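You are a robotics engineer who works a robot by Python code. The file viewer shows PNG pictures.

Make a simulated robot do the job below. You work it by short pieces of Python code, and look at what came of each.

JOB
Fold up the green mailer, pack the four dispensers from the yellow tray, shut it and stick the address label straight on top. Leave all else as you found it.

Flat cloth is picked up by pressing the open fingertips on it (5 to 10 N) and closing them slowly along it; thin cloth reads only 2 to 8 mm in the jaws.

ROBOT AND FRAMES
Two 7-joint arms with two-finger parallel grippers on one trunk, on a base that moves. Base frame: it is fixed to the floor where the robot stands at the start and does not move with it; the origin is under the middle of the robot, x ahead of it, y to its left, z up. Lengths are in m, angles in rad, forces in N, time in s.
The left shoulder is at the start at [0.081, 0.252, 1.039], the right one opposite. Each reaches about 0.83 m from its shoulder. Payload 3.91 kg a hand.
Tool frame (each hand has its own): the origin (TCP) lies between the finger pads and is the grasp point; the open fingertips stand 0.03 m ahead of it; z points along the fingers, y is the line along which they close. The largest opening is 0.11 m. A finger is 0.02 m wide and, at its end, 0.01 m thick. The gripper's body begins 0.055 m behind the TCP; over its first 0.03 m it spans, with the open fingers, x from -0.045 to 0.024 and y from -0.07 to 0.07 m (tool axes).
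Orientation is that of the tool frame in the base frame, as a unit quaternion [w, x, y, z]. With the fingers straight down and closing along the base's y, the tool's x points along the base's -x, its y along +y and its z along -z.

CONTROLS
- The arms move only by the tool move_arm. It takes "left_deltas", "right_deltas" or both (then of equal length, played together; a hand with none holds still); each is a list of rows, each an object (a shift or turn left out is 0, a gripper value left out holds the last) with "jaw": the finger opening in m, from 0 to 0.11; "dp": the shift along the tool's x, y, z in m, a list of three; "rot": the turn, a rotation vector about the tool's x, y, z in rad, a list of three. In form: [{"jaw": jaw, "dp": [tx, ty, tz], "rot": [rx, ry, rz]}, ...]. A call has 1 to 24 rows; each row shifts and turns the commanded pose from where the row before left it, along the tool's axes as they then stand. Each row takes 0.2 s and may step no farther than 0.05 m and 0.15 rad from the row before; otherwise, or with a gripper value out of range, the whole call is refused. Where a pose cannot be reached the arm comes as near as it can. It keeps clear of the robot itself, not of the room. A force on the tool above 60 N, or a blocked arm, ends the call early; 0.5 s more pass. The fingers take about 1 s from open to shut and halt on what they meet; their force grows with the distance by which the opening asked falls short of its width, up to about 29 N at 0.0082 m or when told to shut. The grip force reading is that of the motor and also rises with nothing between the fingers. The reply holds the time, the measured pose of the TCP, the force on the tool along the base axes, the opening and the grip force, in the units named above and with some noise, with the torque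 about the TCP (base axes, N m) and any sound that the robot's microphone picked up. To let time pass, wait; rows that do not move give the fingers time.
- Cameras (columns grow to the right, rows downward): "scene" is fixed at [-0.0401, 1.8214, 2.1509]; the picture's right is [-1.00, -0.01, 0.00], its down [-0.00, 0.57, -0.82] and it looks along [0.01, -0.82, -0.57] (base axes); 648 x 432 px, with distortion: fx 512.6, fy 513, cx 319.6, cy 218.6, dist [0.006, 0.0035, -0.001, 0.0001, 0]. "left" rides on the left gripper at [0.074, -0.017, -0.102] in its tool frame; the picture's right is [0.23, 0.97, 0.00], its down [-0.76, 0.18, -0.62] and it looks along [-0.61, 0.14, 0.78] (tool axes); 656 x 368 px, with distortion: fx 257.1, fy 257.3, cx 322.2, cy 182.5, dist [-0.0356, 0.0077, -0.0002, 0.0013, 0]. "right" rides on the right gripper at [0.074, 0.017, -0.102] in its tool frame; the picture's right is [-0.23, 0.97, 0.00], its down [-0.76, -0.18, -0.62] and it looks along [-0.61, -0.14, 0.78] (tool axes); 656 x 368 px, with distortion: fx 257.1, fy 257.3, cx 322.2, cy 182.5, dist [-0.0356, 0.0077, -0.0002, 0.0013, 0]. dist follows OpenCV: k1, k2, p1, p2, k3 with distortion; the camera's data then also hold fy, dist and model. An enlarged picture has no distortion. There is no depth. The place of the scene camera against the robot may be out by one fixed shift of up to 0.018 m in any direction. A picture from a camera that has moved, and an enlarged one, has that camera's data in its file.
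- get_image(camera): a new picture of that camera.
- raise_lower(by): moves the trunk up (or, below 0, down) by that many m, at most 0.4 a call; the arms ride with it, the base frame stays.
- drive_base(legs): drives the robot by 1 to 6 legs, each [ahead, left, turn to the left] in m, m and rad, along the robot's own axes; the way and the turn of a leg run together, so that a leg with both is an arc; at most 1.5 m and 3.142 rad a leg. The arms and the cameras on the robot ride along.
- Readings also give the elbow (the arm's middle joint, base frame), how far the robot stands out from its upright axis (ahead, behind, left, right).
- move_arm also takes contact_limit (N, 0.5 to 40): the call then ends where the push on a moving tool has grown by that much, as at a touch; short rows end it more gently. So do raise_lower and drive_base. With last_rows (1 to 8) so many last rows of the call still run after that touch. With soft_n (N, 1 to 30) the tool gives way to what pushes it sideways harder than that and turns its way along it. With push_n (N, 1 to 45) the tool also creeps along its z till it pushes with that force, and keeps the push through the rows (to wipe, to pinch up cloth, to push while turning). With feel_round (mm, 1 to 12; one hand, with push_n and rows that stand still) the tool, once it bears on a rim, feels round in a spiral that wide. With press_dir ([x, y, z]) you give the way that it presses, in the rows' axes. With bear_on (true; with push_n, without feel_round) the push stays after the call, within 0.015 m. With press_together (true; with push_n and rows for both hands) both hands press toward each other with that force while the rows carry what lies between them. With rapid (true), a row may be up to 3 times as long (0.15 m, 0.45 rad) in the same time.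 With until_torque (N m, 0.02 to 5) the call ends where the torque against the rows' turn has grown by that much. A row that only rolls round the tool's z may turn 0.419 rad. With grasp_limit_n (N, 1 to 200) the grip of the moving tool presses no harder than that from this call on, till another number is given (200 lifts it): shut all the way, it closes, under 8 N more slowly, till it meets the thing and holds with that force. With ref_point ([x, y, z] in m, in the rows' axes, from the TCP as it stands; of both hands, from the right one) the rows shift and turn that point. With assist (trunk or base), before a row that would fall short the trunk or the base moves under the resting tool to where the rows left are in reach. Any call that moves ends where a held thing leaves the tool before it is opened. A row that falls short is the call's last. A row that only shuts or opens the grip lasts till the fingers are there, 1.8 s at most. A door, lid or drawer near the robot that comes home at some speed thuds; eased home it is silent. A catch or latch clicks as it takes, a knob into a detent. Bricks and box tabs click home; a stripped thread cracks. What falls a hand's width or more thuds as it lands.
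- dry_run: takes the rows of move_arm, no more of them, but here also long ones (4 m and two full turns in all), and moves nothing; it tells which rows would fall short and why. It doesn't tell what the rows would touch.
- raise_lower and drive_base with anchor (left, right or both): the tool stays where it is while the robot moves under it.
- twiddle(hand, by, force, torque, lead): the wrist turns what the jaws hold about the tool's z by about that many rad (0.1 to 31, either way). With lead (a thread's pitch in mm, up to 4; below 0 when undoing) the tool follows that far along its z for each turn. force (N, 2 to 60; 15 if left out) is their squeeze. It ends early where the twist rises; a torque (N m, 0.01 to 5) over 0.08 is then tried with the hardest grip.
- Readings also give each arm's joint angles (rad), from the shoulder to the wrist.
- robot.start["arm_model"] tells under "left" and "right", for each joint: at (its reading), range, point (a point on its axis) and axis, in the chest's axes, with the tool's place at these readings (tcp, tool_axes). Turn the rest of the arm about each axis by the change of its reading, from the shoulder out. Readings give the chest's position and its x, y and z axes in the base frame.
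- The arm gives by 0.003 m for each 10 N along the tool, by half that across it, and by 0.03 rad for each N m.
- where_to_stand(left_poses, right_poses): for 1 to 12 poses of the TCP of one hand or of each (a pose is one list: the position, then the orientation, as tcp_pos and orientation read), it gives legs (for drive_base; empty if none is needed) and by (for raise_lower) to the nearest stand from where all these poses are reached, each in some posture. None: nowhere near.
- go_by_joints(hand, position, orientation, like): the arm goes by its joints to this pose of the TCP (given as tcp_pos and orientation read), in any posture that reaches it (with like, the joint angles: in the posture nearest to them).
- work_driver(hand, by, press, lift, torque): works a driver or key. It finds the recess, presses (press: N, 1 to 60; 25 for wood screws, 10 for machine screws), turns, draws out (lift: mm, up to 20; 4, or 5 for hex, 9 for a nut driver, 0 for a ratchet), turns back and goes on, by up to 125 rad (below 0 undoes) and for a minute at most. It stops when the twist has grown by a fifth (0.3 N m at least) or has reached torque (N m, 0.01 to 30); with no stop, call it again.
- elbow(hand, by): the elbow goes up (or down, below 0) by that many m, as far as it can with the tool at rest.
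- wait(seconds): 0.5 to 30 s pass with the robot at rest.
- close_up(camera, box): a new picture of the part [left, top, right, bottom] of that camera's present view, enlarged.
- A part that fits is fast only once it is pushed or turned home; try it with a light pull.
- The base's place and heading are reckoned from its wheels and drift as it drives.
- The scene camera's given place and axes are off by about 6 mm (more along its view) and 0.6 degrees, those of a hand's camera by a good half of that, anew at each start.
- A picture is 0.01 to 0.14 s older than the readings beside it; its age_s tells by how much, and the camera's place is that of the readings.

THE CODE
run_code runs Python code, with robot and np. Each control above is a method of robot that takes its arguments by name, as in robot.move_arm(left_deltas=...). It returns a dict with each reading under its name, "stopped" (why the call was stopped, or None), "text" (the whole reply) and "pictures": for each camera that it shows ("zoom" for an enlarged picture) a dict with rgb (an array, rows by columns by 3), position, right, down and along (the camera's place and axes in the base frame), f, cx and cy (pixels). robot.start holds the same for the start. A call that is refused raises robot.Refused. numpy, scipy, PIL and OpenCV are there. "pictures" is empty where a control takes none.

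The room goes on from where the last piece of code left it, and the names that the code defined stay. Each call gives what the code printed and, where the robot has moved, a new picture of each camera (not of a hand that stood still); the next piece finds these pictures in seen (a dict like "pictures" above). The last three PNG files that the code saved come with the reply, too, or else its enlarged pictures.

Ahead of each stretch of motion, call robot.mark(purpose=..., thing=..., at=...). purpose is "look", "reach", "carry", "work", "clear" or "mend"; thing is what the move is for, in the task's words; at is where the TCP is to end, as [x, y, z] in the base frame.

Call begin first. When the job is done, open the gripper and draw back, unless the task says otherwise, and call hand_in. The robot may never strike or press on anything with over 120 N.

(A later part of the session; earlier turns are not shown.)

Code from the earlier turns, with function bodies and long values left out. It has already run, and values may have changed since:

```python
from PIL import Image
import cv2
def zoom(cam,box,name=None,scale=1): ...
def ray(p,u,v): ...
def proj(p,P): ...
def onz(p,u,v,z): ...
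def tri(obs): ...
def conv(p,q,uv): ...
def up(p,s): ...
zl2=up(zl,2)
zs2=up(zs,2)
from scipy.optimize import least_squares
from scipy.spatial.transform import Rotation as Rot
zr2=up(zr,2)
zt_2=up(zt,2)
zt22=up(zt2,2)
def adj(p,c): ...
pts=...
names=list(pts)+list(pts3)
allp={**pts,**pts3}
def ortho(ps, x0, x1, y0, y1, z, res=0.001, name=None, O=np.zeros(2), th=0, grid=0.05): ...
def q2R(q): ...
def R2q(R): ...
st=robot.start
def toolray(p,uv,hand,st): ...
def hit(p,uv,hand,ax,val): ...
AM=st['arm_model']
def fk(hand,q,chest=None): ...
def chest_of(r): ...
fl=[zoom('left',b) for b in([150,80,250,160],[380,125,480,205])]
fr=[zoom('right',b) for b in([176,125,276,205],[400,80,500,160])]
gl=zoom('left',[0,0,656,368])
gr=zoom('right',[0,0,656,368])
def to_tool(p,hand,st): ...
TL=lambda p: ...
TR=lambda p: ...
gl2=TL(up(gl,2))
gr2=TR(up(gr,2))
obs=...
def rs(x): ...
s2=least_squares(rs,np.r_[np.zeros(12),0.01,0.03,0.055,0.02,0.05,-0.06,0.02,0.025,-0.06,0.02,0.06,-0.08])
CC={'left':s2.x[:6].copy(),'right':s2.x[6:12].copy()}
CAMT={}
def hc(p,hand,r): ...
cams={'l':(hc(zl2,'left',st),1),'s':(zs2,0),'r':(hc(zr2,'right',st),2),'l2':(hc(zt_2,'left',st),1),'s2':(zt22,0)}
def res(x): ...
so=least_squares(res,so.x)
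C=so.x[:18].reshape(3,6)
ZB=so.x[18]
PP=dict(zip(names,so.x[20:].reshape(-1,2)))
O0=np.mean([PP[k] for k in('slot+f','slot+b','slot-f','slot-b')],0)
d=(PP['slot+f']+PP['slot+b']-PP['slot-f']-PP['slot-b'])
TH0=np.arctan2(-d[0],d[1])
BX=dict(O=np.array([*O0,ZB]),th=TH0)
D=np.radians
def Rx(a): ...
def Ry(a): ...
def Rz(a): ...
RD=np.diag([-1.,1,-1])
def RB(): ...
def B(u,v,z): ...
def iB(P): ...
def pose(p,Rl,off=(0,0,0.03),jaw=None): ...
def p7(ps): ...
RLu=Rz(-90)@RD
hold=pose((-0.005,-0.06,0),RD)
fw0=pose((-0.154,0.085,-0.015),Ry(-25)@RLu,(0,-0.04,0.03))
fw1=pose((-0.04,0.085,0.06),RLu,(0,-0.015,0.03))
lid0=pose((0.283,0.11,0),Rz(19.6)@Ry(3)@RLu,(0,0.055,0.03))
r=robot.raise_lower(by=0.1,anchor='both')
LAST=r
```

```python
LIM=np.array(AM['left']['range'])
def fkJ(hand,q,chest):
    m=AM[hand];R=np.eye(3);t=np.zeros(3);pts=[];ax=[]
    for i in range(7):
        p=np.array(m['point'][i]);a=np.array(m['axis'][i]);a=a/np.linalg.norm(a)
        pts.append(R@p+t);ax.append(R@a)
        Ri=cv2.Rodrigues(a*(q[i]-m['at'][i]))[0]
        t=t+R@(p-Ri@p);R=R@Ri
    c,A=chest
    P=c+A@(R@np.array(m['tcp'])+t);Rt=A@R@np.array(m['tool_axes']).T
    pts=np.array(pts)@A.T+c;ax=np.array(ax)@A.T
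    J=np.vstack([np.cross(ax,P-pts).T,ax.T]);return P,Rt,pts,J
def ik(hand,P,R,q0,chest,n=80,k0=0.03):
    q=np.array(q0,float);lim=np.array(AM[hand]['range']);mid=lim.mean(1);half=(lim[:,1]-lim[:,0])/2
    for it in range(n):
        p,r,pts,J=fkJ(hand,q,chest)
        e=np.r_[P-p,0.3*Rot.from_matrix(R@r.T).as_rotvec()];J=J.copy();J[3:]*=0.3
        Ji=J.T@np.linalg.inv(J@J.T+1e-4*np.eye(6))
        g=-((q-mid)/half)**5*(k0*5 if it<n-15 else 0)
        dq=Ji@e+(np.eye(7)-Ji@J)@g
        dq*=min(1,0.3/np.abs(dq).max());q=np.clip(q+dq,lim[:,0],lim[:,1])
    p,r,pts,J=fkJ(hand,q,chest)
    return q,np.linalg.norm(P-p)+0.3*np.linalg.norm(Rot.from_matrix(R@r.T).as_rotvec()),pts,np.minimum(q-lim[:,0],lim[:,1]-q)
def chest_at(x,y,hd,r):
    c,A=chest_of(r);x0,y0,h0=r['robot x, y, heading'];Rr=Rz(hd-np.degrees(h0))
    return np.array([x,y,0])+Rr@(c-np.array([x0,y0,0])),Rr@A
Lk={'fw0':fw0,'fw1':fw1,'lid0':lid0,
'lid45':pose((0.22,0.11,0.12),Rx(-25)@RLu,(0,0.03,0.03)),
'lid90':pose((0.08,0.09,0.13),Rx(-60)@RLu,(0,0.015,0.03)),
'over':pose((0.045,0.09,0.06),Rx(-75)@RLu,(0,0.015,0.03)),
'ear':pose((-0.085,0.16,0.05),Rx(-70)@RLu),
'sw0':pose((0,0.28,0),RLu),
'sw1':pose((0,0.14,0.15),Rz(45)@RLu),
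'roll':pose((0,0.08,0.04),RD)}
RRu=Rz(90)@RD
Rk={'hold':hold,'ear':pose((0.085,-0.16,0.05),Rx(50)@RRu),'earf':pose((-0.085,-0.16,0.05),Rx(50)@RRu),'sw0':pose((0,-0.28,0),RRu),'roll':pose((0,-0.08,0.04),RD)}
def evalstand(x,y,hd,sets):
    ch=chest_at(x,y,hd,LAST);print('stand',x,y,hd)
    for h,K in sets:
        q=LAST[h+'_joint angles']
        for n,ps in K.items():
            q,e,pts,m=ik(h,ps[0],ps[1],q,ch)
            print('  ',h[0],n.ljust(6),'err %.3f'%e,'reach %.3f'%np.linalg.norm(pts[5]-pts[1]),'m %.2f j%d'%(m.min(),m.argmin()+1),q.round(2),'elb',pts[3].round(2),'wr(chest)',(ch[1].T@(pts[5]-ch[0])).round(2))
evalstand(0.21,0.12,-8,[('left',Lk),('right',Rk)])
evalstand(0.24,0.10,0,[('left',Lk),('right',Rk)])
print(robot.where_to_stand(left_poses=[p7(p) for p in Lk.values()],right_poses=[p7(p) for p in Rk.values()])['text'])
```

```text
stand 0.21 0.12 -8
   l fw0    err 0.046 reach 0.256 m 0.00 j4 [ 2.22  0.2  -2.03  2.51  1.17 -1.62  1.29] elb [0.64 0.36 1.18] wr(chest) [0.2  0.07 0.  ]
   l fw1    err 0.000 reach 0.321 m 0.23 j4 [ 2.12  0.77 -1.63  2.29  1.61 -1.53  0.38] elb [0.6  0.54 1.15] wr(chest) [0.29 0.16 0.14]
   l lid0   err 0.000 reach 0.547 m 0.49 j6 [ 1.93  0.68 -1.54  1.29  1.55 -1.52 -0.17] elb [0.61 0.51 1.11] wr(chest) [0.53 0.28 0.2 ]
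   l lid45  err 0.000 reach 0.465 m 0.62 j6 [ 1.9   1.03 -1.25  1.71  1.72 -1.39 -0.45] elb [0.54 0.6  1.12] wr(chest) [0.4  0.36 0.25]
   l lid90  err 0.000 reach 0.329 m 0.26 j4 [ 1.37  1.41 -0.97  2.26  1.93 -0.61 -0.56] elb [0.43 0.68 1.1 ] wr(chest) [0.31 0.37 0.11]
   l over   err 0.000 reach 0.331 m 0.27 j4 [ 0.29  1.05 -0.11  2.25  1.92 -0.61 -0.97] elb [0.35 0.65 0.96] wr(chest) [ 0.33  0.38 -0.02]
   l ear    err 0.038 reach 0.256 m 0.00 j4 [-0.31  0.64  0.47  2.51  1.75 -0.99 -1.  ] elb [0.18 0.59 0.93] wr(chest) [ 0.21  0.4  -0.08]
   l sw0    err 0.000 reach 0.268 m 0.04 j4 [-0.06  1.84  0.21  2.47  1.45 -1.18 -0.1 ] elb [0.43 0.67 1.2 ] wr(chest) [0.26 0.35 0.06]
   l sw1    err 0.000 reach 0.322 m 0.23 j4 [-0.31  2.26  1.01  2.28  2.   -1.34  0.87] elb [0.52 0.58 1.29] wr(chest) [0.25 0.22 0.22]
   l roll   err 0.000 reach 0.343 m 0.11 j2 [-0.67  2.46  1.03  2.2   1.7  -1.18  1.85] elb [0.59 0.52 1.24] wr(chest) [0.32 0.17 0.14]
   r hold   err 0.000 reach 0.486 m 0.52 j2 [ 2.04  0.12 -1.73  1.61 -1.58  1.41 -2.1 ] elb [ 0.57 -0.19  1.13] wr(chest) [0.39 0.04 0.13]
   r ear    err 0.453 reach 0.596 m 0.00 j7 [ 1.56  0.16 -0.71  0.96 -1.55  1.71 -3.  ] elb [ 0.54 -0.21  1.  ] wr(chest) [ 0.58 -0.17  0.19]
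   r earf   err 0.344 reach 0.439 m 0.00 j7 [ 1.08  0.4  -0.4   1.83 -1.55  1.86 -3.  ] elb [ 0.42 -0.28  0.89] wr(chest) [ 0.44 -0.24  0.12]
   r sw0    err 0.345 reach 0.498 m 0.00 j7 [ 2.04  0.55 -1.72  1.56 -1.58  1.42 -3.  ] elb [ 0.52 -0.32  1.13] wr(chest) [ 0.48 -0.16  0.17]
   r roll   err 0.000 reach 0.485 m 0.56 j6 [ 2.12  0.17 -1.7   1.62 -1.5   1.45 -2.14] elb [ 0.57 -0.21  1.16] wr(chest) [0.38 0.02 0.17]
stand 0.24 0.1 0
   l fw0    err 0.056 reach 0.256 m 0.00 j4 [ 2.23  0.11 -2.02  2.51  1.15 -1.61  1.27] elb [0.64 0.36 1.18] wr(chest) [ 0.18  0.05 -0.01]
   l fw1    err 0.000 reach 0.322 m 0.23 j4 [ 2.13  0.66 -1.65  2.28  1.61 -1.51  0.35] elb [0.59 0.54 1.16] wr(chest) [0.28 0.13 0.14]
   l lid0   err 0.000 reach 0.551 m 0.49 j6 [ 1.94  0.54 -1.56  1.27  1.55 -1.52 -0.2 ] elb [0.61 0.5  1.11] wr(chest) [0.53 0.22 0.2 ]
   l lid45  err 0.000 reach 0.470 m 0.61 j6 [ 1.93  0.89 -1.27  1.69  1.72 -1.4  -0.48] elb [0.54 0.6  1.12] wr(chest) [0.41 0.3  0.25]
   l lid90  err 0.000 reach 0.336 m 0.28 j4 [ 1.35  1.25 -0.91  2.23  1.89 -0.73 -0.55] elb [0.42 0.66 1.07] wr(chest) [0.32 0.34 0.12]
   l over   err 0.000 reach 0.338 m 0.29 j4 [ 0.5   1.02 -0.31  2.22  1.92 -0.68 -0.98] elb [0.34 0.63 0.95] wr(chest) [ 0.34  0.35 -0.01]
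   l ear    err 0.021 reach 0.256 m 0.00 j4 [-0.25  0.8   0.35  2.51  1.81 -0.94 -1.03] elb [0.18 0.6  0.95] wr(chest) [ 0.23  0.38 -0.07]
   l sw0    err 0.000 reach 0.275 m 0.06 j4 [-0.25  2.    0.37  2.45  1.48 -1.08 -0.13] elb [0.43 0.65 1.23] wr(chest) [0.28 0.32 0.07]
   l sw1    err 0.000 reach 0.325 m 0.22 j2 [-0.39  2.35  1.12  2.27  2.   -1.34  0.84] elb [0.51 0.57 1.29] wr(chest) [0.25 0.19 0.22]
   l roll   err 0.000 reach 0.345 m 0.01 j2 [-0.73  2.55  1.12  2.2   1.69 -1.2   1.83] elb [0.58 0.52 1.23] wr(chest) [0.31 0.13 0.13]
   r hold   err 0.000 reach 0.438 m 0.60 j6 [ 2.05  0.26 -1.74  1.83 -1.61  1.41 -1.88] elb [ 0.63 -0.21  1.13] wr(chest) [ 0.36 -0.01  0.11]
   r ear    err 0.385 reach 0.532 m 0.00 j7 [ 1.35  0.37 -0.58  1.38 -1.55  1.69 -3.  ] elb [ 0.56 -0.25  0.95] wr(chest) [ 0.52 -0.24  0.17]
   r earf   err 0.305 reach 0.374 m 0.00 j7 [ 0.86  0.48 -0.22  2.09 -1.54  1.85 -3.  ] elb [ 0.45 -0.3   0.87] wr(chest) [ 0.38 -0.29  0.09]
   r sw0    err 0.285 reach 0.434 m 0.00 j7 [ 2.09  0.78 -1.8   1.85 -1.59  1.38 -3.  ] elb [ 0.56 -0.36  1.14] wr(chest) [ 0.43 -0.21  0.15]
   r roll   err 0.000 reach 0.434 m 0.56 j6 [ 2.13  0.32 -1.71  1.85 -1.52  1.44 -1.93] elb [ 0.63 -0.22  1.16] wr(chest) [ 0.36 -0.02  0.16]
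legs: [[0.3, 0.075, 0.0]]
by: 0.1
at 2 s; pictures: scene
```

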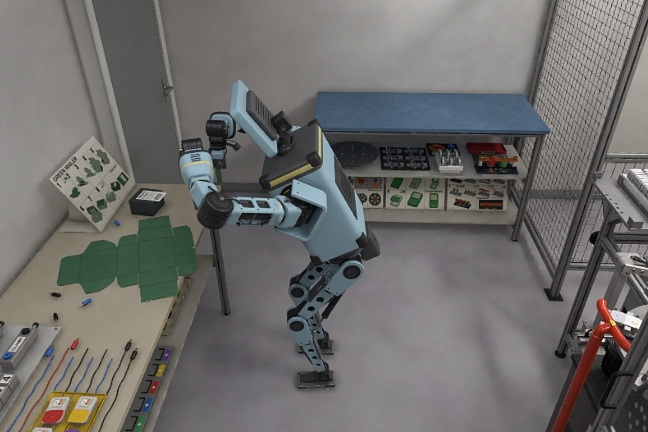

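```python
Lk['fw0']=pose((-0.154,0.085,-0.012),Ry(-18)@RLu,(0,-0.04,0.03))
Lk['ear']=pose((-0.085,0.16,0.05),Rx(-45)@RLu)
Rk={'hold':hold,'ear':pose((0.085,-0.16,0.05),Rx(40)@RD),'earf':pose((-0.085,-0.16,0.05),Rx(20)@RD),'sw0':pose((0,-0.28,0),RD),'roll':pose((0,-0.08,0.04),RD)}
def wr(ps):return ps[0]-0.19*ps[1][:,2]
out=[]
for x in np.arange(0.08,0.3,0.01):
  for y in np.arange(0,0.35,0.01):
    for hd in range(-20,25,5):
        c,A=chest_at(x,y,hd,LAST)
        sl=c+A@[0.02,0.252,0];sr=c+A@[0.02,-0.252,0]
        dl=[np.linalg.norm(wr(p)-sl) for p in Lk.values()];dr=[np.linalg.norm(wr(hold)-sr)]
        dr2=max(np.linalg.norm(wr(p)-sr) for p in Rk.values())
        fr=min((A.T@(wr(p)-c))[0] for k,p in Lk.items() if k[:2]=='fw')
        out.append((min(min(dl)-0.256,0.635-max(dl+dr),fr-0.22),x,y,hd,min(dl),max(dl),dr[0],dr2,fr))
out.sort(reverse=True);print(np.array(out[:12]).round(3));print(np.array([o for o in out if o[7]<0.615][:8]).round(3))
```

```text
[[  0.011   0.15    0.08   -5.      0.267   0.618   0.545   0.635   0.249]
 [  0.01    0.17    0.07    0.      0.266   0.62    0.512   0.594   0.24 ]
 [  0.01    0.17    0.08    0.      0.266   0.62    0.507   0.593   0.24 ]
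 [  0.01    0.19    0.07    5.      0.271   0.622   0.474   0.553   0.23 ]
 [  0.01    0.19    0.06    5.      0.266   0.622   0.48    0.554   0.231]
 [  0.009   0.19    0.08    5.      0.267   0.623   0.469   0.552   0.229]
 [  0.009   0.13    0.09  -10.      0.265   0.616   0.579   0.676   0.257]
 [  0.009   0.1     0.1   -15.      0.274   0.626   0.622   0.728   0.273]
 [  0.009   0.11    0.1   -15.      0.265   0.616   0.613   0.718   0.265]
 [  0.009   0.1     0.11  -15.      0.271   0.626   0.618   0.727   0.276]
 [  0.009   0.1     0.09  -15.      0.268   0.626   0.626   0.729   0.271]
 [  0.009   0.12    0.08  -10.      0.269   0.626   0.592   0.687   0.265]]
[[0.01  0.17  0.07  0.    0.266 0.62  0.512 0.594 0.24 ]
 [0.01  0.17  0.08  0.    0.266 0.62  0.507 0.593 0.24 ]
 [0.01  0.19  0.07  5.    0.271 0.622 0.474 0.553 0.23 ]
 [0.01  0.19  0.06  5.    0.266 0.622 0.48  0.554 0.231]
 [0.009 0.19  0.08  5.    0.267 0.623 0.469 0.552 0.229]
 [0.008 0.19  0.09  5.    0.264 0.623 0.463 0.551 0.229]
 [0.007 0.17  0.09  0.    0.263 0.62  0.502 0.592 0.24 ]
 [0.005 0.16  0.06  0.    0.269 0.63  0.526 0.605 0.249]]
at 2 s; pictures: none, as the robot has not moved
```

```python
robot.mark(purpose='reach',thing='green mailer',at=[0.604,0.246,1.154])
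r=robot.drive_base(legs=[[0.176,0.079,0.0]]);print(r['text']);LAST=r
for h in('left','right'):
    p=robot.get_image(camera=h)['pictures'][h];q=to_tool(p,h,r);print(q['position'],q['along'])
```

```text
time_s: 4.0
left_tcp_pos: [0.6018, 0.2487, 1.155]
left_orientation: [0.0, -0.001, 1.0, -0.002]
left_wrist_force: [0.6, -0.5, -0.6]
left_ft_torque: [0.0, 0.03, 0.01]
left_finger_gap: 0.1102
left_gripper_force: 0.0
left_joint angles: [2.491, 0.682, -1.471, 1.868, 2.028, -1.819, 1.264]
left_elbow: [0.4855, 0.5196, 1.2537]
right_tcp_pos: [0.5794, -0.0692, 1.09]
right_orientation: [0.0, 0.0, 1.0, -0.001]
right_wrist_force: [0.3, 0.3, 0.4]
right_ft_torque: [0.0, 0.01, -0.04]
right_finger_gap: 0.1104
right_gripper_force: 0.0
right_joint angles: [2.211, 0.674, -1.29, 2.047, -1.267, 1.847, -1.707]
right_elbow: [0.5104, -0.3567, 1.1872]
trunk travel left (down, up): [-0.397, 0.117]
robot x, y, heading: [0.1719, 0.0821, -0.0]
stands out: [0.475, 0.292, 0.505, 0.507]
chest position: [0.22, 0.0819, 1.1432]
chest axes: [[0.8903, -0.0001, -0.4554], [-0.0001, 1.0, -0.0004], [0.4554, 0.0004, 0.8903]]
[ 0.0737 -0.0185 -0.1009] [-0.6062  0.1429  0.7823]
[ 0.0746  0.0164 -0.1028] [-0.6069 -0.14    0.7823]
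at 4 s; pictures: scene, right, left
```

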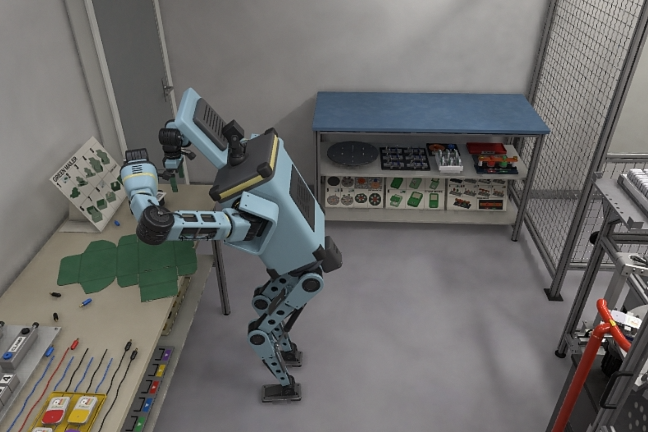

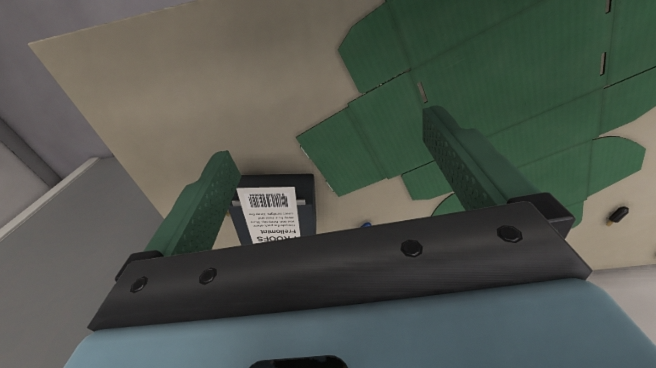

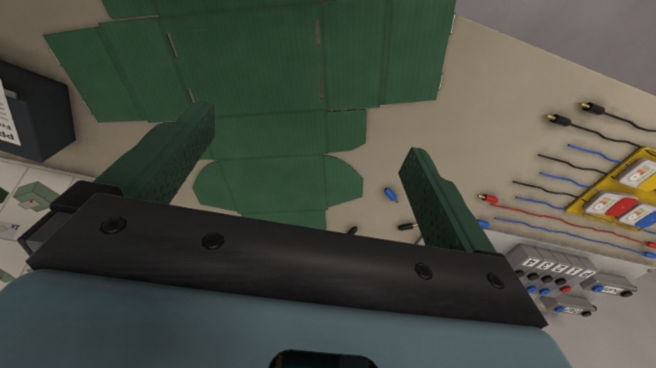

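```python
def orth(Rm):
    U,_,V=np.linalg.svd(Rm);return U@V
NOM={'left':(np.array([0.0738,-0.0173,-0.1018]),orth(np.array([[0.2284,0.9736,0],[-0.761,0.1785,-0.6237],[-0.607,0.1424,0.7817]]).T)),
     'right':(np.array([0.0738,0.0171,-0.1018]),orth(np.array([[-0.2284,0.9736,0],[-0.761,-0.1785,-0.6237],[-0.607,-0.1424,0.7817]]).T))}
def toolpose(p,hand):
    Rc=orth(np.array([p['right'],p['down'],p['along']]).T);R=Rc@NOM[hand][1].T
    return p['position']-R@NOM[hand][0],R
def fix(p,cam):
    if cam=='scene':return adj(p,CS)
    t,R=toolpose(p,cam);q=dict(p);q['position']=t+R@CAMT[cam]['position']
    for k in('right','down','along'):q[k]=R@CAMT[cam][k]
    return q
CS=C[0].copy()
def snap(cam,box=None,s=1):
    p=robot.close_up(camera=cam,box=box)['pictures']['zoom'] if box is not None else robot.get_image(camera=cam)['pictures'][cam]
    p=fix(p,cam)
    if s!=1:
        im=cv2.resize(p['rgb'],None,fx=s,fy=s,interpolation=cv2.INTER_CUBIC);p=up(p,s);p['rgb']=im
    return p
# flat outline (u,v), left half given, mirrored by sign s
G=dict(hu=0.0715,hv=0.1065,H=0.083,ev=0.1042,et=0.1715,lv=0.097,L=0.294,T=0.371,s1=0.191,s2=0.197,s3=0.278)
def rotab(p,d,a):
    R=Rot.from_rotvec(np.array(d,float)*D(a)).as_matrix();T=np.eye(4);T[:3,:3]=R;p=np.array(p,float);T[:3,3]=p-R@p;return T
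def panels(A={}):
    g=G;a=lambda k:A.get(k,0);hu,hv,H,ev,et,lv=g['hu'],g['hv'],g['H'],g['ev'],g['et'],g['lv'];o={}
    o['base']=(np.eye(4),[(-hu,-hv),(-hu,hv),(hu,hv),(hu,-hv)])
    TF=rotab((-hu,0,0),(0,1,0),a('F'));TB=rotab((hu,0,0),(0,-1,0),a('B'));TLd=TB@rotab((hu+H,0,0),(0,-1,0),a('L'));TT=TLd@rotab((g['L'],0,0),(0,-1,0),a('T'))
    o['F']=(TF,[(-hu,-ev),(-hu,ev),(-hu-H,ev),(-hu-H,-ev)]);o['B']=(TB,[(hu,-ev),(hu,ev),(hu+H,ev),(hu+H,-ev)])
    o['L']=(TLd,[(hu+H,-lv),(hu+H,lv),(g['L'],lv),(g['L'],-lv)])
    o['T']=(TT,[(g['L'],-.092),(g['L'],.092),(.351,.092),(.365,.086),(g['T'],.072),(g['T'],-.072),(.365,-.086),(.351,-.092)])
    for s,n in((1,'l'),(-1,'r')):
        for e,Tw,k in((-1,TF,'EF'),(1,TB,'EB')):
            o[k+n]=(Tw@rotab((0,s*ev,0),(s,0,0),a(k+n)),[(e*u,s*v) for u,v in[(.0745,ev),(.0745,.167),(.079,et),(.1365,et),(.1495,.147),(.1525,ev)]])
        o['D'+n]=(TLd@rotab((0,s*lv,0),(s,0,0),a('D'+n)),[(u,s*v) for u,v in[(.157,lv),(.1595,.112),(.165,.125),(.175,.1385),(.191,.153),(.217,.170),(.261,.170),(.287,lv)]])
        TS=rotab((0,s*hv,0),(s,0,0),a('S'+n));T1=TS@rotab((0,s*g['s1'],0),(s,0,0),a('I'+n)/2);T2=T1@rotab((0,s*g['s2'],0),(s,0,0),a('I'+n)/2)
        o['S'+n]=(TS,[(-.0728,s*hv),(.0728,s*hv),(.0728,s*g['s1']),(-.0728,s*g['s1'])])
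        o['I'+n]=(T2,[(-.0685,s*g['s2']),(.0685,s*g['s2']),(.0655,s*g['s3']),(-.0655,s*g['s3'])])
        for e in(1,-1):o['slot%d'%e+n]=(np.eye(4),[(e*.023,s*.0993),(e*.0522,s*.0993),(e*.0522,s*.1037),(e*.023,s*.1037)])
    return {k:np.array([(T@[u,v,0,1])[:3] for u,v in P]) for k,(T,P) in o.items()}
def draw(p,A={},gain=1.6,only=None,pts=None):
    im=np.clip(p['rgb']*gain,0,255).astype('uint8').copy()
    if A is not None:
      for k,P in panels(A).items():
        if only and k not in only:continue
        W=np.array([B(*x) for x in P])
        for i in range(len(W)):
            seg=np.linspace(W[i],W[(i+1)%len(W)],12);ok=((seg-p['position'])@p['along'])>0.35*np.linalg.norm(seg-p['position'],axis=1)
            if ok.sum()>1:cv2.polylines(im,[np.round(proj(p,seg[ok])*16).astype('int32')],False,(255,60,255),1,cv2.LINE_AA,4)
    if pts is not None:
        for uv in proj(p,pts):cv2.drawMarker(im,tuple(np.round(uv).astype(int).tolist()),(255,0,0),cv2.MARKER_CROSS,9,1)
    return im
def save(im,n):Image.fromarray(im).save(n)
def green(p):
    f=cv2.GaussianBlur(p['rgb'].astype('f'),(0,0),0.8);return (f[...,1]-f[...,0])/(f.sum(-1)/3+10)
from scipy.ndimage import map_coordinates
OUT=[('Il',2),('Il',1),('Il',3),('Sl',1),('Sl',3),('EBl',2),('EBl',3),('EFl',2),('EFl',3),('Dl',5),('Dl',6),('Dl',4),('T',1),('T',4),('T',7),('F',2)]
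OUT+= [(k[:-1]+'r',i) for k,i in OUT if k[-1]=='l']
def edge_obs(p,A={},rng=12,edges=None):
    Pn=panels(A);g=green(p);o=[]
    for k,i in (edges or OUT):
        P=Pn[k];a,b=P[i],P[(i+1)%len(P)];cen=P.mean(0);n=max(2,int(np.linalg.norm(b-a)/0.008))
        for t in np.linspace(.15,.85,n):
            X=a+t*(b-a);e=(b-a)/np.linalg.norm(b-a);w=(X-cen)-e*((X-cen)@e);w/=np.linalg.norm(w)
            if (B(*X)-p['position'])@p['along']<0.35*np.linalg.norm(B(*X)-p['position']):continue
            u0,u1,u2=proj(p,[B(*X),B(*(X+e*.001)),B(*(X+w*.001))]);tt=(u1-u0)/np.linalg.norm(u1-u0);nn=np.array([-tt[1],tt[0]]);nn*=np.sign(nn@(u2-u0))
            ss=np.arange(-rng,rng+.01,.25);S=u0+ss[:,None]*nn
            if S.min()<2 or S[:,0].max()>g.shape[1]-3 or S[:,1].max()>g.shape[0]-3:continue
            v=map_coordinates(g,[S[:,1],S[:,0]],order=1);hi,lo=np.median(v[:12]),np.median(v[-12:])
            if hi<0.3 or lo>0.05:continue
            G_=map_coordinates(p['rgb'][...,1].astype('f')-p['rgb'][...,0],[S[:,1],S[:,0]],order=1);mid=(np.median(G_[:12])+np.median(G_[-12:]))/2
            j=np.argmax(G_<mid)
            if j<4:continue
            o.append((X,S[j],nn,k))
    return o
def fitbox(ps,A={},rng=12,freez=True,edges=None,it=2):
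    for _ in range(it):
        ob=[(p,edge_obs(p,A,rng,edges)) for p in ps]
        def f(x):
            R=Rz(np.degrees(x[3]));return np.concatenate([((proj(p,np.array([q[0] for q in o])@R.T+x[:3])-np.array([q[1] for q in o]))*np.array([q[2] for q in o])).sum(1) for p,o in ob if o]+[[(x[2]-BX['O'][2])*(10 if freez else 1e5)]])
        s=least_squares(f,np.r_[BX['O'],BX['th']],loss='soft_l1',f_scale=0.7)
        BX['O']=s.x[:3].copy();BX['th']=s.x[3]
    print('fit',BX['O'],round(np.degrees(BX['th']),2),[len(o) for p,o in ob],'rms',np.sqrt(np.median(s.fun**2)).round(2))
pl=[snap('left',b) for b in([20,0,260,135],[250,0,490,135],[170,100,410,235])]
pr=[snap('right',b) for b in([280,60,520,195],[416,0,656,135],[416,100,656,235])]
b0=dict(BX)
fitbox(pl,rng=14,it=3);fitbox(pr,rng=14,it=3);fitbox(pl+pr,rng=14,it=3)
save(np.vstack([np.hstack([draw(a),draw(b)]) for a,b in zip(pl,pr)]),'fit.png')
```

```text
fit [0.651  0.1548 0.8631] 17.12 [39, 33, 54] rms 0.26
fit [0.6509 0.1526 0.8632] 17.21 [47, 2, 28] rms 0.26
fit [0.6513 0.1541 0.8625] 17.13 [39, 33, 54, 45, 2, 28] rms 0.75
at 4 s; pictures: fit.png
```

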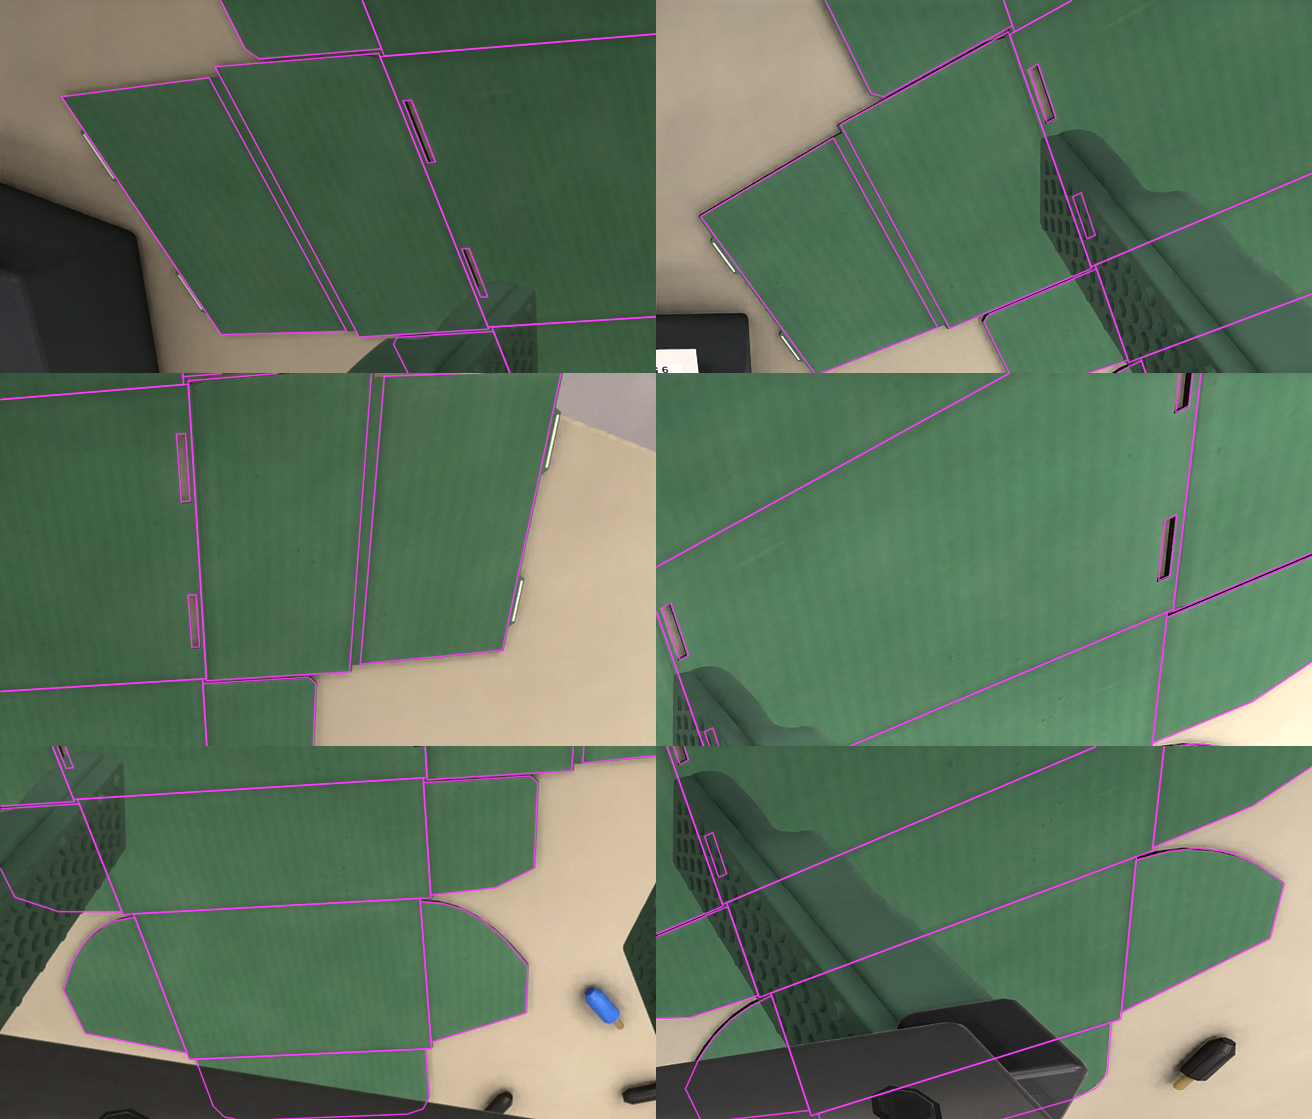

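```python
from scipy.interpolate import CubicSpline,PchipInterpolator
from scipy.spatial.transform import RotationSpline,Slerp
CMD={}
def meas(hand):
    return toolpose(robot.get_image(camera=hand)['pictures'][hand],hand)
def sync(hand,jaw=None):
    t,R=meas(hand);CMD[hand]=(t,R,jaw if jaw is not None else (CMD[hand][2] if hand in CMD else 0.11))
sync('left');sync('right')
def dense(hand,wps,start=None,n=400):
    W=[start or CMD[hand]]+list(wps);J=[];j=W[0][2]
    for w in W:
        j=w[2] if w[2] is not None else j;J.append(j)
    P=np.array([w[0] for w in W]);Rs=Rot.from_matrix(np.array([w[1] for w in W]))
    dl=np.maximum.reduce([np.linalg.norm(np.diff(P,axis=0),axis=1),(Rs[1:]*Rs[:-1].inv()).magnitude()/3,np.abs(np.diff(J))/2,np.full(len(W)-1,1e-4)])
    s=np.r_[0,np.cumsum(dl)];t=np.linspace(0,s[-1],n)
    rv=(Rs*Rs[len(W)//2].inv()).as_rotvec()
    Rd=Rot.from_rotvec(PchipInterpolator(s,rv)(t))*Rs[len(W)//2]
    return PchipInterpolator(s,P)(t),Rd,PchipInterpolator(s,J)(t)
def plan(hand,wps,v=0.04,w=0.13,n=None,start=None,ease=True):
    P,Rd,J=dense(hand,wps,start)
    c=np.r_[0,np.cumsum(np.maximum.reduce([np.linalg.norm(np.diff(P,axis=0),axis=1)/v,(Rd[1:]*Rd[:-1].inv()).magnitude()/w,np.abs(np.diff(J))/0.025]))+1e-9]
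    N=n or int(np.ceil(c[-1]))+(1 if ease and c[-1]>1.5 else 0)
    st_=np.ones(N)
    if ease and N>2:st_[0]=st_[-1]=0.5
    f=np.cumsum(st_)/st_.sum()*c[-1];ix=np.interp(f,c,np.arange(len(c)));ii=np.arange(len(c))
    sl=Slerp(ii,Rd)
    return [(np.array([np.interp(i,ii,P[:,k]) for k in range(3)]),sl(min(i,ii[-1])).as_matrix(),float(np.interp(i,ii,J))) for i in ix]
def rows(hand,seq,start=None):
    p,R,j=start or CMD[hand];o=[]
    for P,Q,J in seq:
        j=J if J is not None else j
        o.append({'jaw':float(np.clip(j,0,0.11)),'dp':[float(x) for x in R.T@(P-p)],'rot':[float(x) for x in Rot.from_matrix(R.T@Q).as_rotvec()]});p,R=P,Q
    return o
def both(wl,wr_,**k):
    n=max(len(plan('left',wl,**k)),len(plan('right',wr_,**k)));return plan('left',wl,n=n,**k),plan('right',wr_,n=n,**k)
def dry(left=None,right=None):
    a={}
    for h,s in(('left',left),('right',right)):
        if s:
            if len(s)>24:s=[s[i] for i in np.round(np.linspace(0,len(s)-1,24)).astype(int)]
            a[h+'_deltas']=rows(h,s)
    r=robot.dry_run(**a);print('DRY',r['text']);return r
def brief(r,hands):
    for h in hands:
        print(h,'tcp(box)',iB(r[h+'_tcp_pos']),'F(box)',(RB().T@r[h+'_wrist_force']).round(1),'T',r[h+'_ft_torque'],'gap',r[h+'_finger_gap'],'grip',r[h+'_gripper_force'],'q',r[h+'_joint angles'],'elb',r[h+'_elbow'])
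    known=('time_s','left_','right_','trunk','robot x','stands','chest')
    print('t',r['time_s'],'stopped:',r['stopped'],[l for l in r['text'].split('\n') if not l.startswith(known)],'chest',r['chest position'])
def go(left=None,right=None,quiet=False,**kw):
    global LAST
    S={h:s for h,s in(('left',left),('right',right)) if s};N=len(next(iter(S.values())));k=int(np.ceil(N/24));cuts=np.round(np.linspace(0,N,k+1)).astype(int)
    for a,b in zip(cuts[:-1],cuts[1:]):
        rr={h:rows(h,s[a:b]) for h,s in S.items()}
        r=robot.move_arm(**{h+'_deltas':x for h,x in rr.items()},**kw);LAST=r
        for h,s in S.items():CMD[h]=(s[b-1][0],s[b-1][1],rr[h][-1]['jaw'])
        if r['stopped']:break
    if not quiet or r['stopped']:
        brief(r,list(S))
        for h in S:
            t,R=meas(h);print(h,'meas-cmd (box mm)',(RB().T@(t-CMD[h][0])*1000).round(1),'rot deg',np.degrees(RB().T@Rot.from_matrix(R@CMD[h][1].T).as_rotvec()).round(2))
    return r
def mark(purpose,thing,seq):robot.mark(purpose=purpose,thing=thing,at=[float(round(x,4)) for x in seq[-1][0]])
BX['O']=np.array([0.6511,0.1542,0.8625]);BX['th']=D(17.15)
hu,H=G['hu'],G['H'];TK=0.0025
def fwpose(th,tau,s,v=0.075,gap=0.11,out=0.0015):
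    R=Ry(-tau)@RLu;c,sn=np.cos(D(th)),np.sin(D(th))
    if th<=90-tau: r_,off=H+out*c,(0,-gap/2,0.03-s)
    else: r_,off=H-s,(0,-gap/2,0.03)
    return pose((-hu-r_*c-TK*sn,v,r_*sn-TK*c),R,off,gap)
f0=fwpose(0,15,0.018)
fpre=(f0[0]+RB()@[-0.006,0,0],f0[1],0.11)
wl=[(fpre[0]+[0.005,0,0.07],fpre[1],0.11),fpre]
wr_=[pose((-0.005,-0.06,0.05),RD,jaw=0.055),pose((-0.005,-0.06,0.007),RD,jaw=0.05)]
sl,sr=both(wl,wr_);print(len(sl));dry(sl,sr)
arc=[f0]+[fwpose(t,15*(1-t/110),0.018) for t in range(10,111,10)]
dry(sl[::2]+[sl[-1]]+arc,[sr[-1] if i>=len(sl[::2]) else sr[2*i] for i in range(len(sl[::2])+1+len(arc))]);
```

```text
14
DRY every row is in reach
DRY every row is in reach
at 4 s; pictures: scene
```

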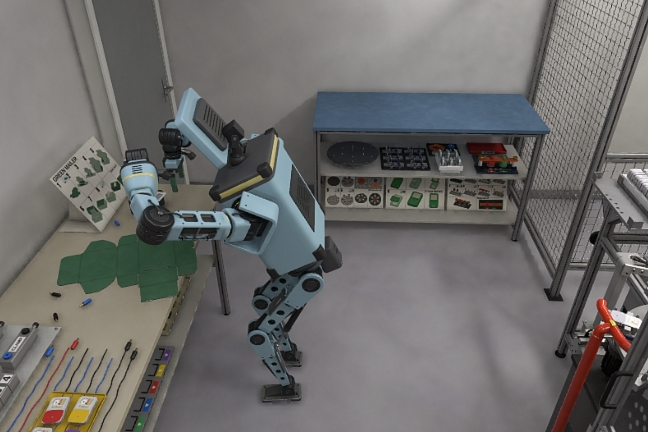

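```python
mark('reach','green mailer',sl)
go(sl,sr)
pl=[snap('left',[130,20,530,245])];pr=[snap('right',[130,20,530,245])]
save(np.vstack([draw(pl[0]),draw(pr[0])]),'v.png')
```

```text
left tcp(box) [-0.1126  0.0763  0.0232] F(box) [-0.4  0.   0.3] T [0.01, -0.01, -0.01] gap 0.1102 grip 0.2 q [2.075, 0.513, -1.857, 2.393, 1.182, -1.524, 0.651] elb [0.5431, 0.4715, 1.1368]
right tcp(box) [-0.0047 -0.0603  0.037 ] F(box) [ 0.3 -0.2  0. ] T [0.01, 0.0, 0.0] gap 0.0502 grip 0.2 q [1.984, 0.169, -1.635, 1.525, -1.627, 1.496, -2.082] elb [0.5682, -0.1981, 1.1143]
t 7.5 stopped: None ["left joints allow a turn about the tool's z of: [3.84, -2.618]", "right joints allow a turn about the tool's z of: [5.061, -0.873]"] chest [0.2184, 0.0812, 1.1437]
left meas-cmd (box mm) [-0.2  2.  -0.3] rot deg [0.09 0.02 0.07]
right meas-cmd (box mm) [-1.3 -0.2 -1.2] rot deg [-0.18 -0.16  0.23]
at 8 s; pictures: scene, right, left, v.png
```

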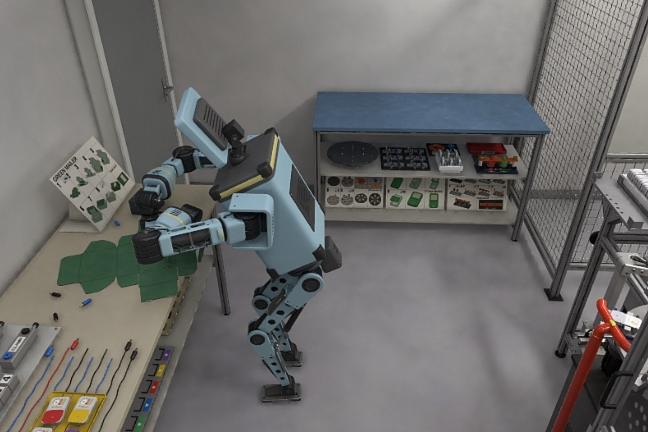

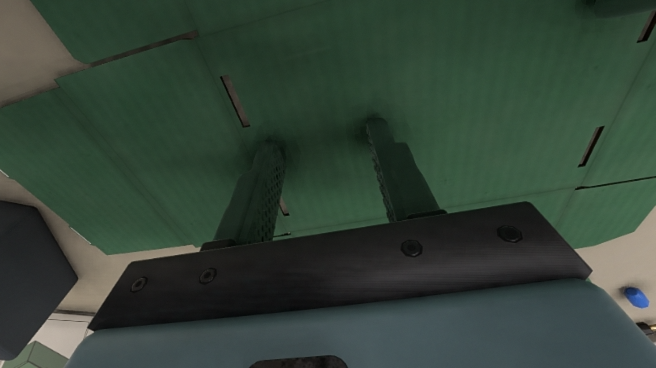

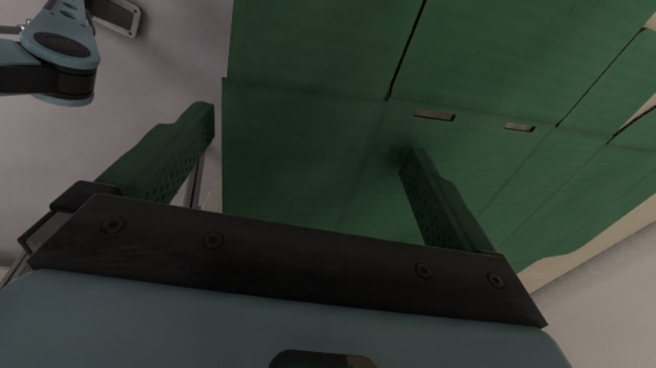

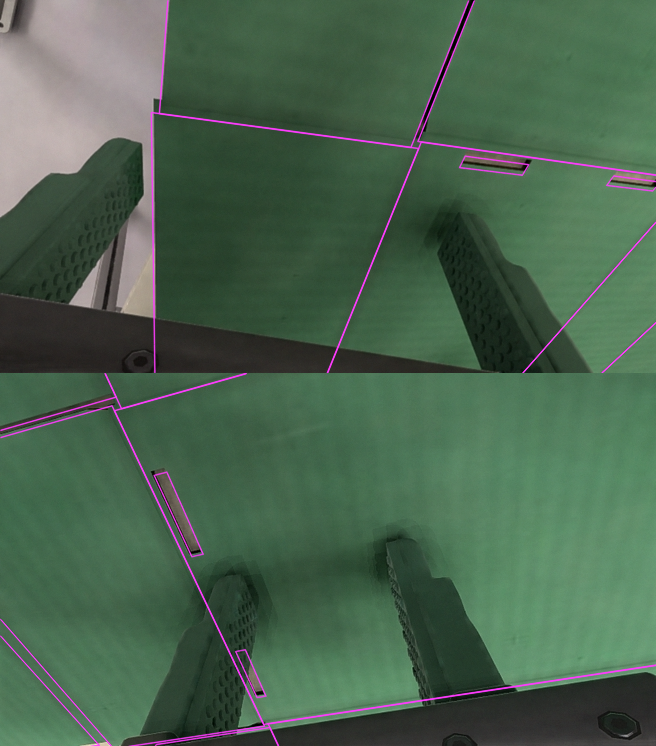

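```python
robot.mark(purpose='work',thing='green mailer',at=[float(x) for x in B(-0.005,-0.06,0.03)])
r=robot.move_arm(right_deltas=[{'dp':[0,0,0]}]*6,push_n=10,bear_on=True);LAST=r
brief(r,['left','right']);t,R=meas('right');print(iB(t),iB(meas('left')[0]),iB(CMD['left'][0]))
```

```text
left tcp(box) [-0.1139  0.0744  0.0236] F(box) [-1.   0.3  0.5] T [0.02, 0.02, 0.0] gap 0.1102 grip 0.0 q [2.075, 0.513, -1.857, 2.395, 1.182, -1.525, 0.651] elb [0.5431, 0.4715, 1.1368]
right tcp(box) [-0.0053 -0.0598  0.0305] F(box) [ 1.3 -1.8 10.4] T [-0.03, 0.05, 0.05] gap 0.0499 grip 0.0 q [1.974, 0.169, -1.641, 1.524, -1.639, 1.484, -2.082] elb [0.5692, -0.1993, 1.1095]
t 8.9 stopped: None ["right joints allow a turn about the tool's z of: [5.061, -0.873]"] chest [0.2184, 0.0813, 1.1447]
[-0.006  -0.0597  0.031 ] [-0.1123  0.0755  0.0243] [-0.112   0.075   0.0233]
at 9 s; pictures: scene, right
```

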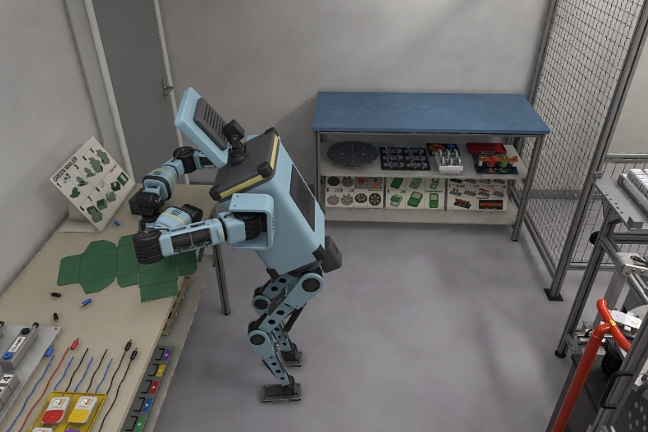

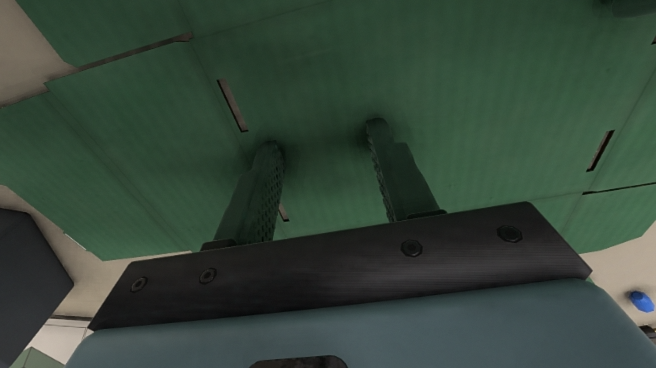

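```python
BX['O'][2]+=0.0005
def tauf(t):return 15*(1-t/110)
s=plan('left',[fwpose(t,tauf(t),0.018) for t in range(0,61,5)],v=0.012,w=0.1)
print(len(s));mark('work','green mailer front wall',s)
go(s)
p=snap('left',[130,0,530,225],2);save(draw(p,{'F':60}),'v.png')
```

```text
9
left tcp(box) [-0.0649  0.0755  0.0907] F(box) [-5.1  2.6  0.7] T [-0.03, 0.23, -0.21] gap 0.1102 grip 0.2 q [2.175, 0.632, -1.686, 2.225, 1.531, -1.517, 0.312] elb [0.5228, 0.504, 1.1702]
t 11.1 stopped: None ["left joints allow a turn about the tool's z of: [3.316, -2.618]"] chest [0.2179, 0.0814, 1.1448]
left meas-cmd (box mm) [-3.2  0.2  0.2] rot deg [ 0.46  0.37 -0.44]
at 11 s; pictures: scene, left, v.png
```

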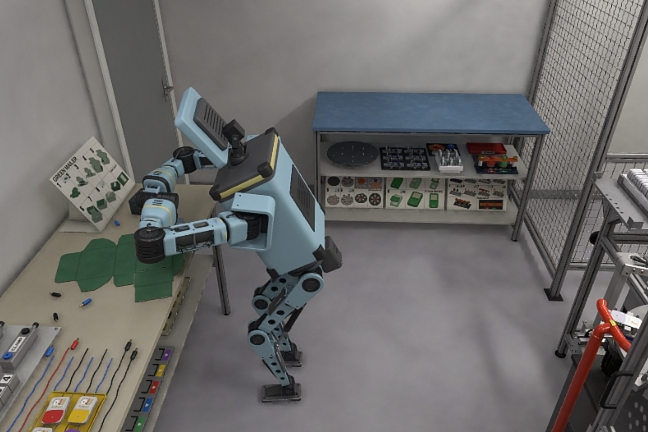

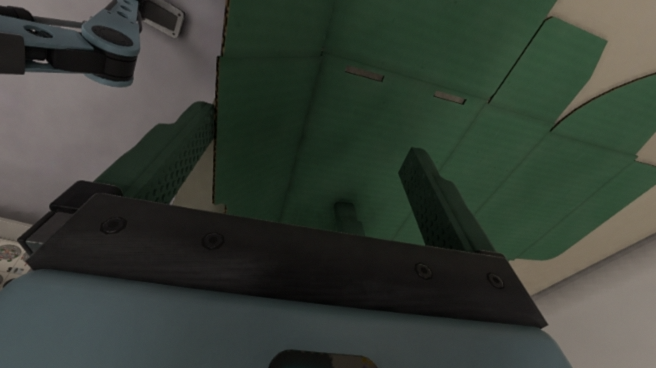

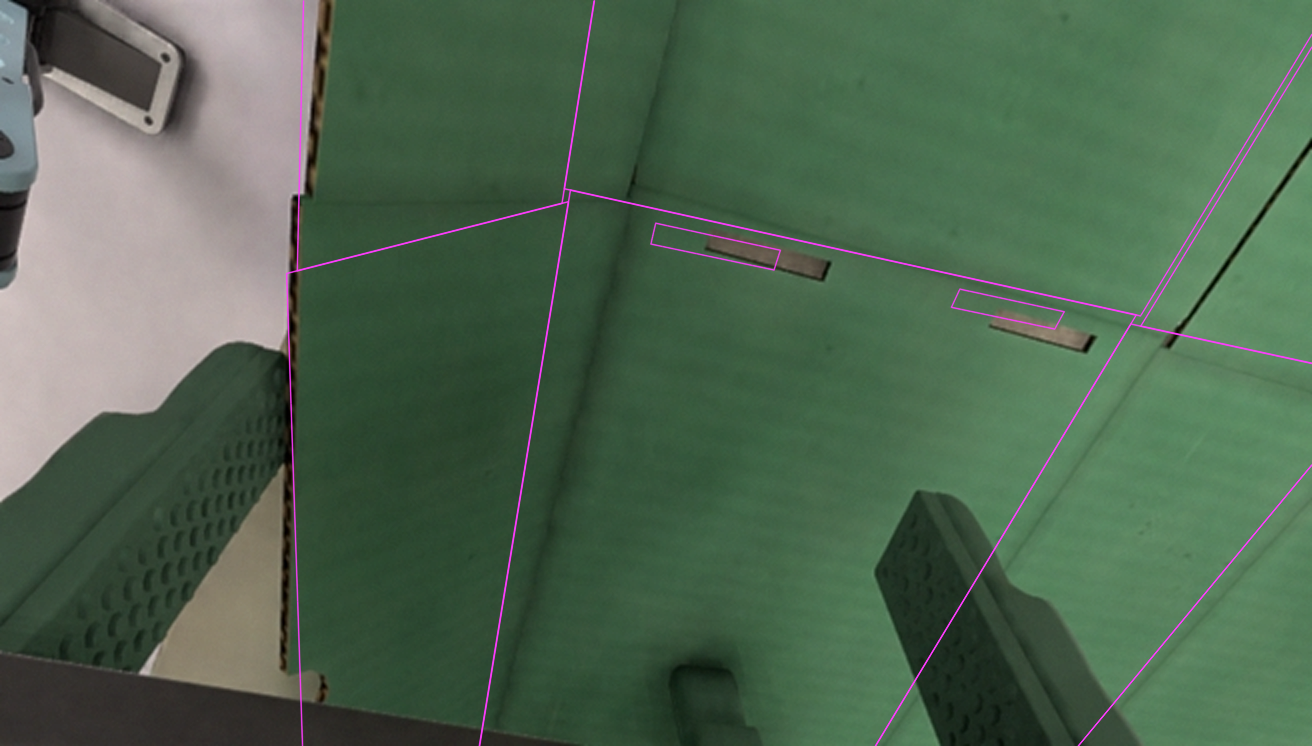

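```python
FLAT=[e for e in OUT if e[0] not in('F','EFl','EFr')]
def fitpts(obs,keys=(),A={},pose_free=True,prior=None):
    # obs: (picture, panel, vertex index or local point, (u,v))
    A=dict(A);x0=np.r_[BX['O'][:2],BX['th'],[A.get(k,0) for k in keys]]
    def f(x):
        a=dict(A);a.update(zip(keys,x[3:]));Pn=panels(a);R=Rz(np.degrees(x[2]));r=[]
        for p,k,i,uv in obs:
            X=Pn[k][i] if isinstance(i,int) else np.mean([Pn[k][j] for j in i],0)
            W=R@X+[x[0],x[1],BX['O'][2]]
            r+=list((proj(p,W)[0]-uv)/p['f']*np.linalg.norm(W-p['position'])*1000)
        w=0.01 if pose_free else 100
        return np.r_[r,(x[:2]-x0[:2])*1000*w,(x[2]-x0[2])*100*w]
    s=least_squares(f,x0);A.update(zip(keys,s.x[3:].round(1).tolist()))
    if pose_free:BX['O']=np.r_[s.x[:2],BX['O'][2]];BX['th']=s.x[2]
    print('pose',s.x[:2],np.degrees(s.x[2]).round(2),A,'res mm',s.fun[:-3].round(1));return A
A=fitpts([(p,'slot-1l',(0,1,2,3),(768,258)),(p,'slot1l',(0,1,2,3),(1042,332)),(p,'F',2,(299,196))],['F'],{'F':50})
r=robot.wait(seconds=1.0);brief(r,['left','right'])
ps=snap('scene',[100,220,220,310],2);pr=snap('right',[0,0,656,368],2);pf=snap('left',[170,80,260,150],2)
save(draw(ps,A),'s.png');save(draw(pr,A),'r.png');save(draw(pf,A,2.5),'v.png')
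```

```text
pose [0.6567 0.1545] 13.26 {'F': 48.9} res mm [ 0.3 -1.1  0.   0.7 -0.3  0.5]
left tcp(box) [-0.0753  0.072   0.0908] F(box) [-4.4  2.2  1. ] T [0.0, 0.18, -0.18] gap 0.1102 grip 0.3 q [2.175, 0.634, -1.686, 2.225, 1.531, -1.517, 0.312] elb [0.5228, 0.504, 1.1702]
right tcp(box) [-0.0055 -0.0584  0.0297] F(box) [ 3.3 -1.2  9.5] T [0.01, 0.01, -0.08] gap 0.0502 grip 0.0 q [1.974, 0.168, -1.641, 1.52, -1.641, 1.484, -2.079] elb [0.5674, -0.1974, 1.1096]
t 12.1 stopped: None [] chest [0.218, 0.0814, 1.1447]
at 12 s; pictures: scene, s.png, r.png, v.png
```

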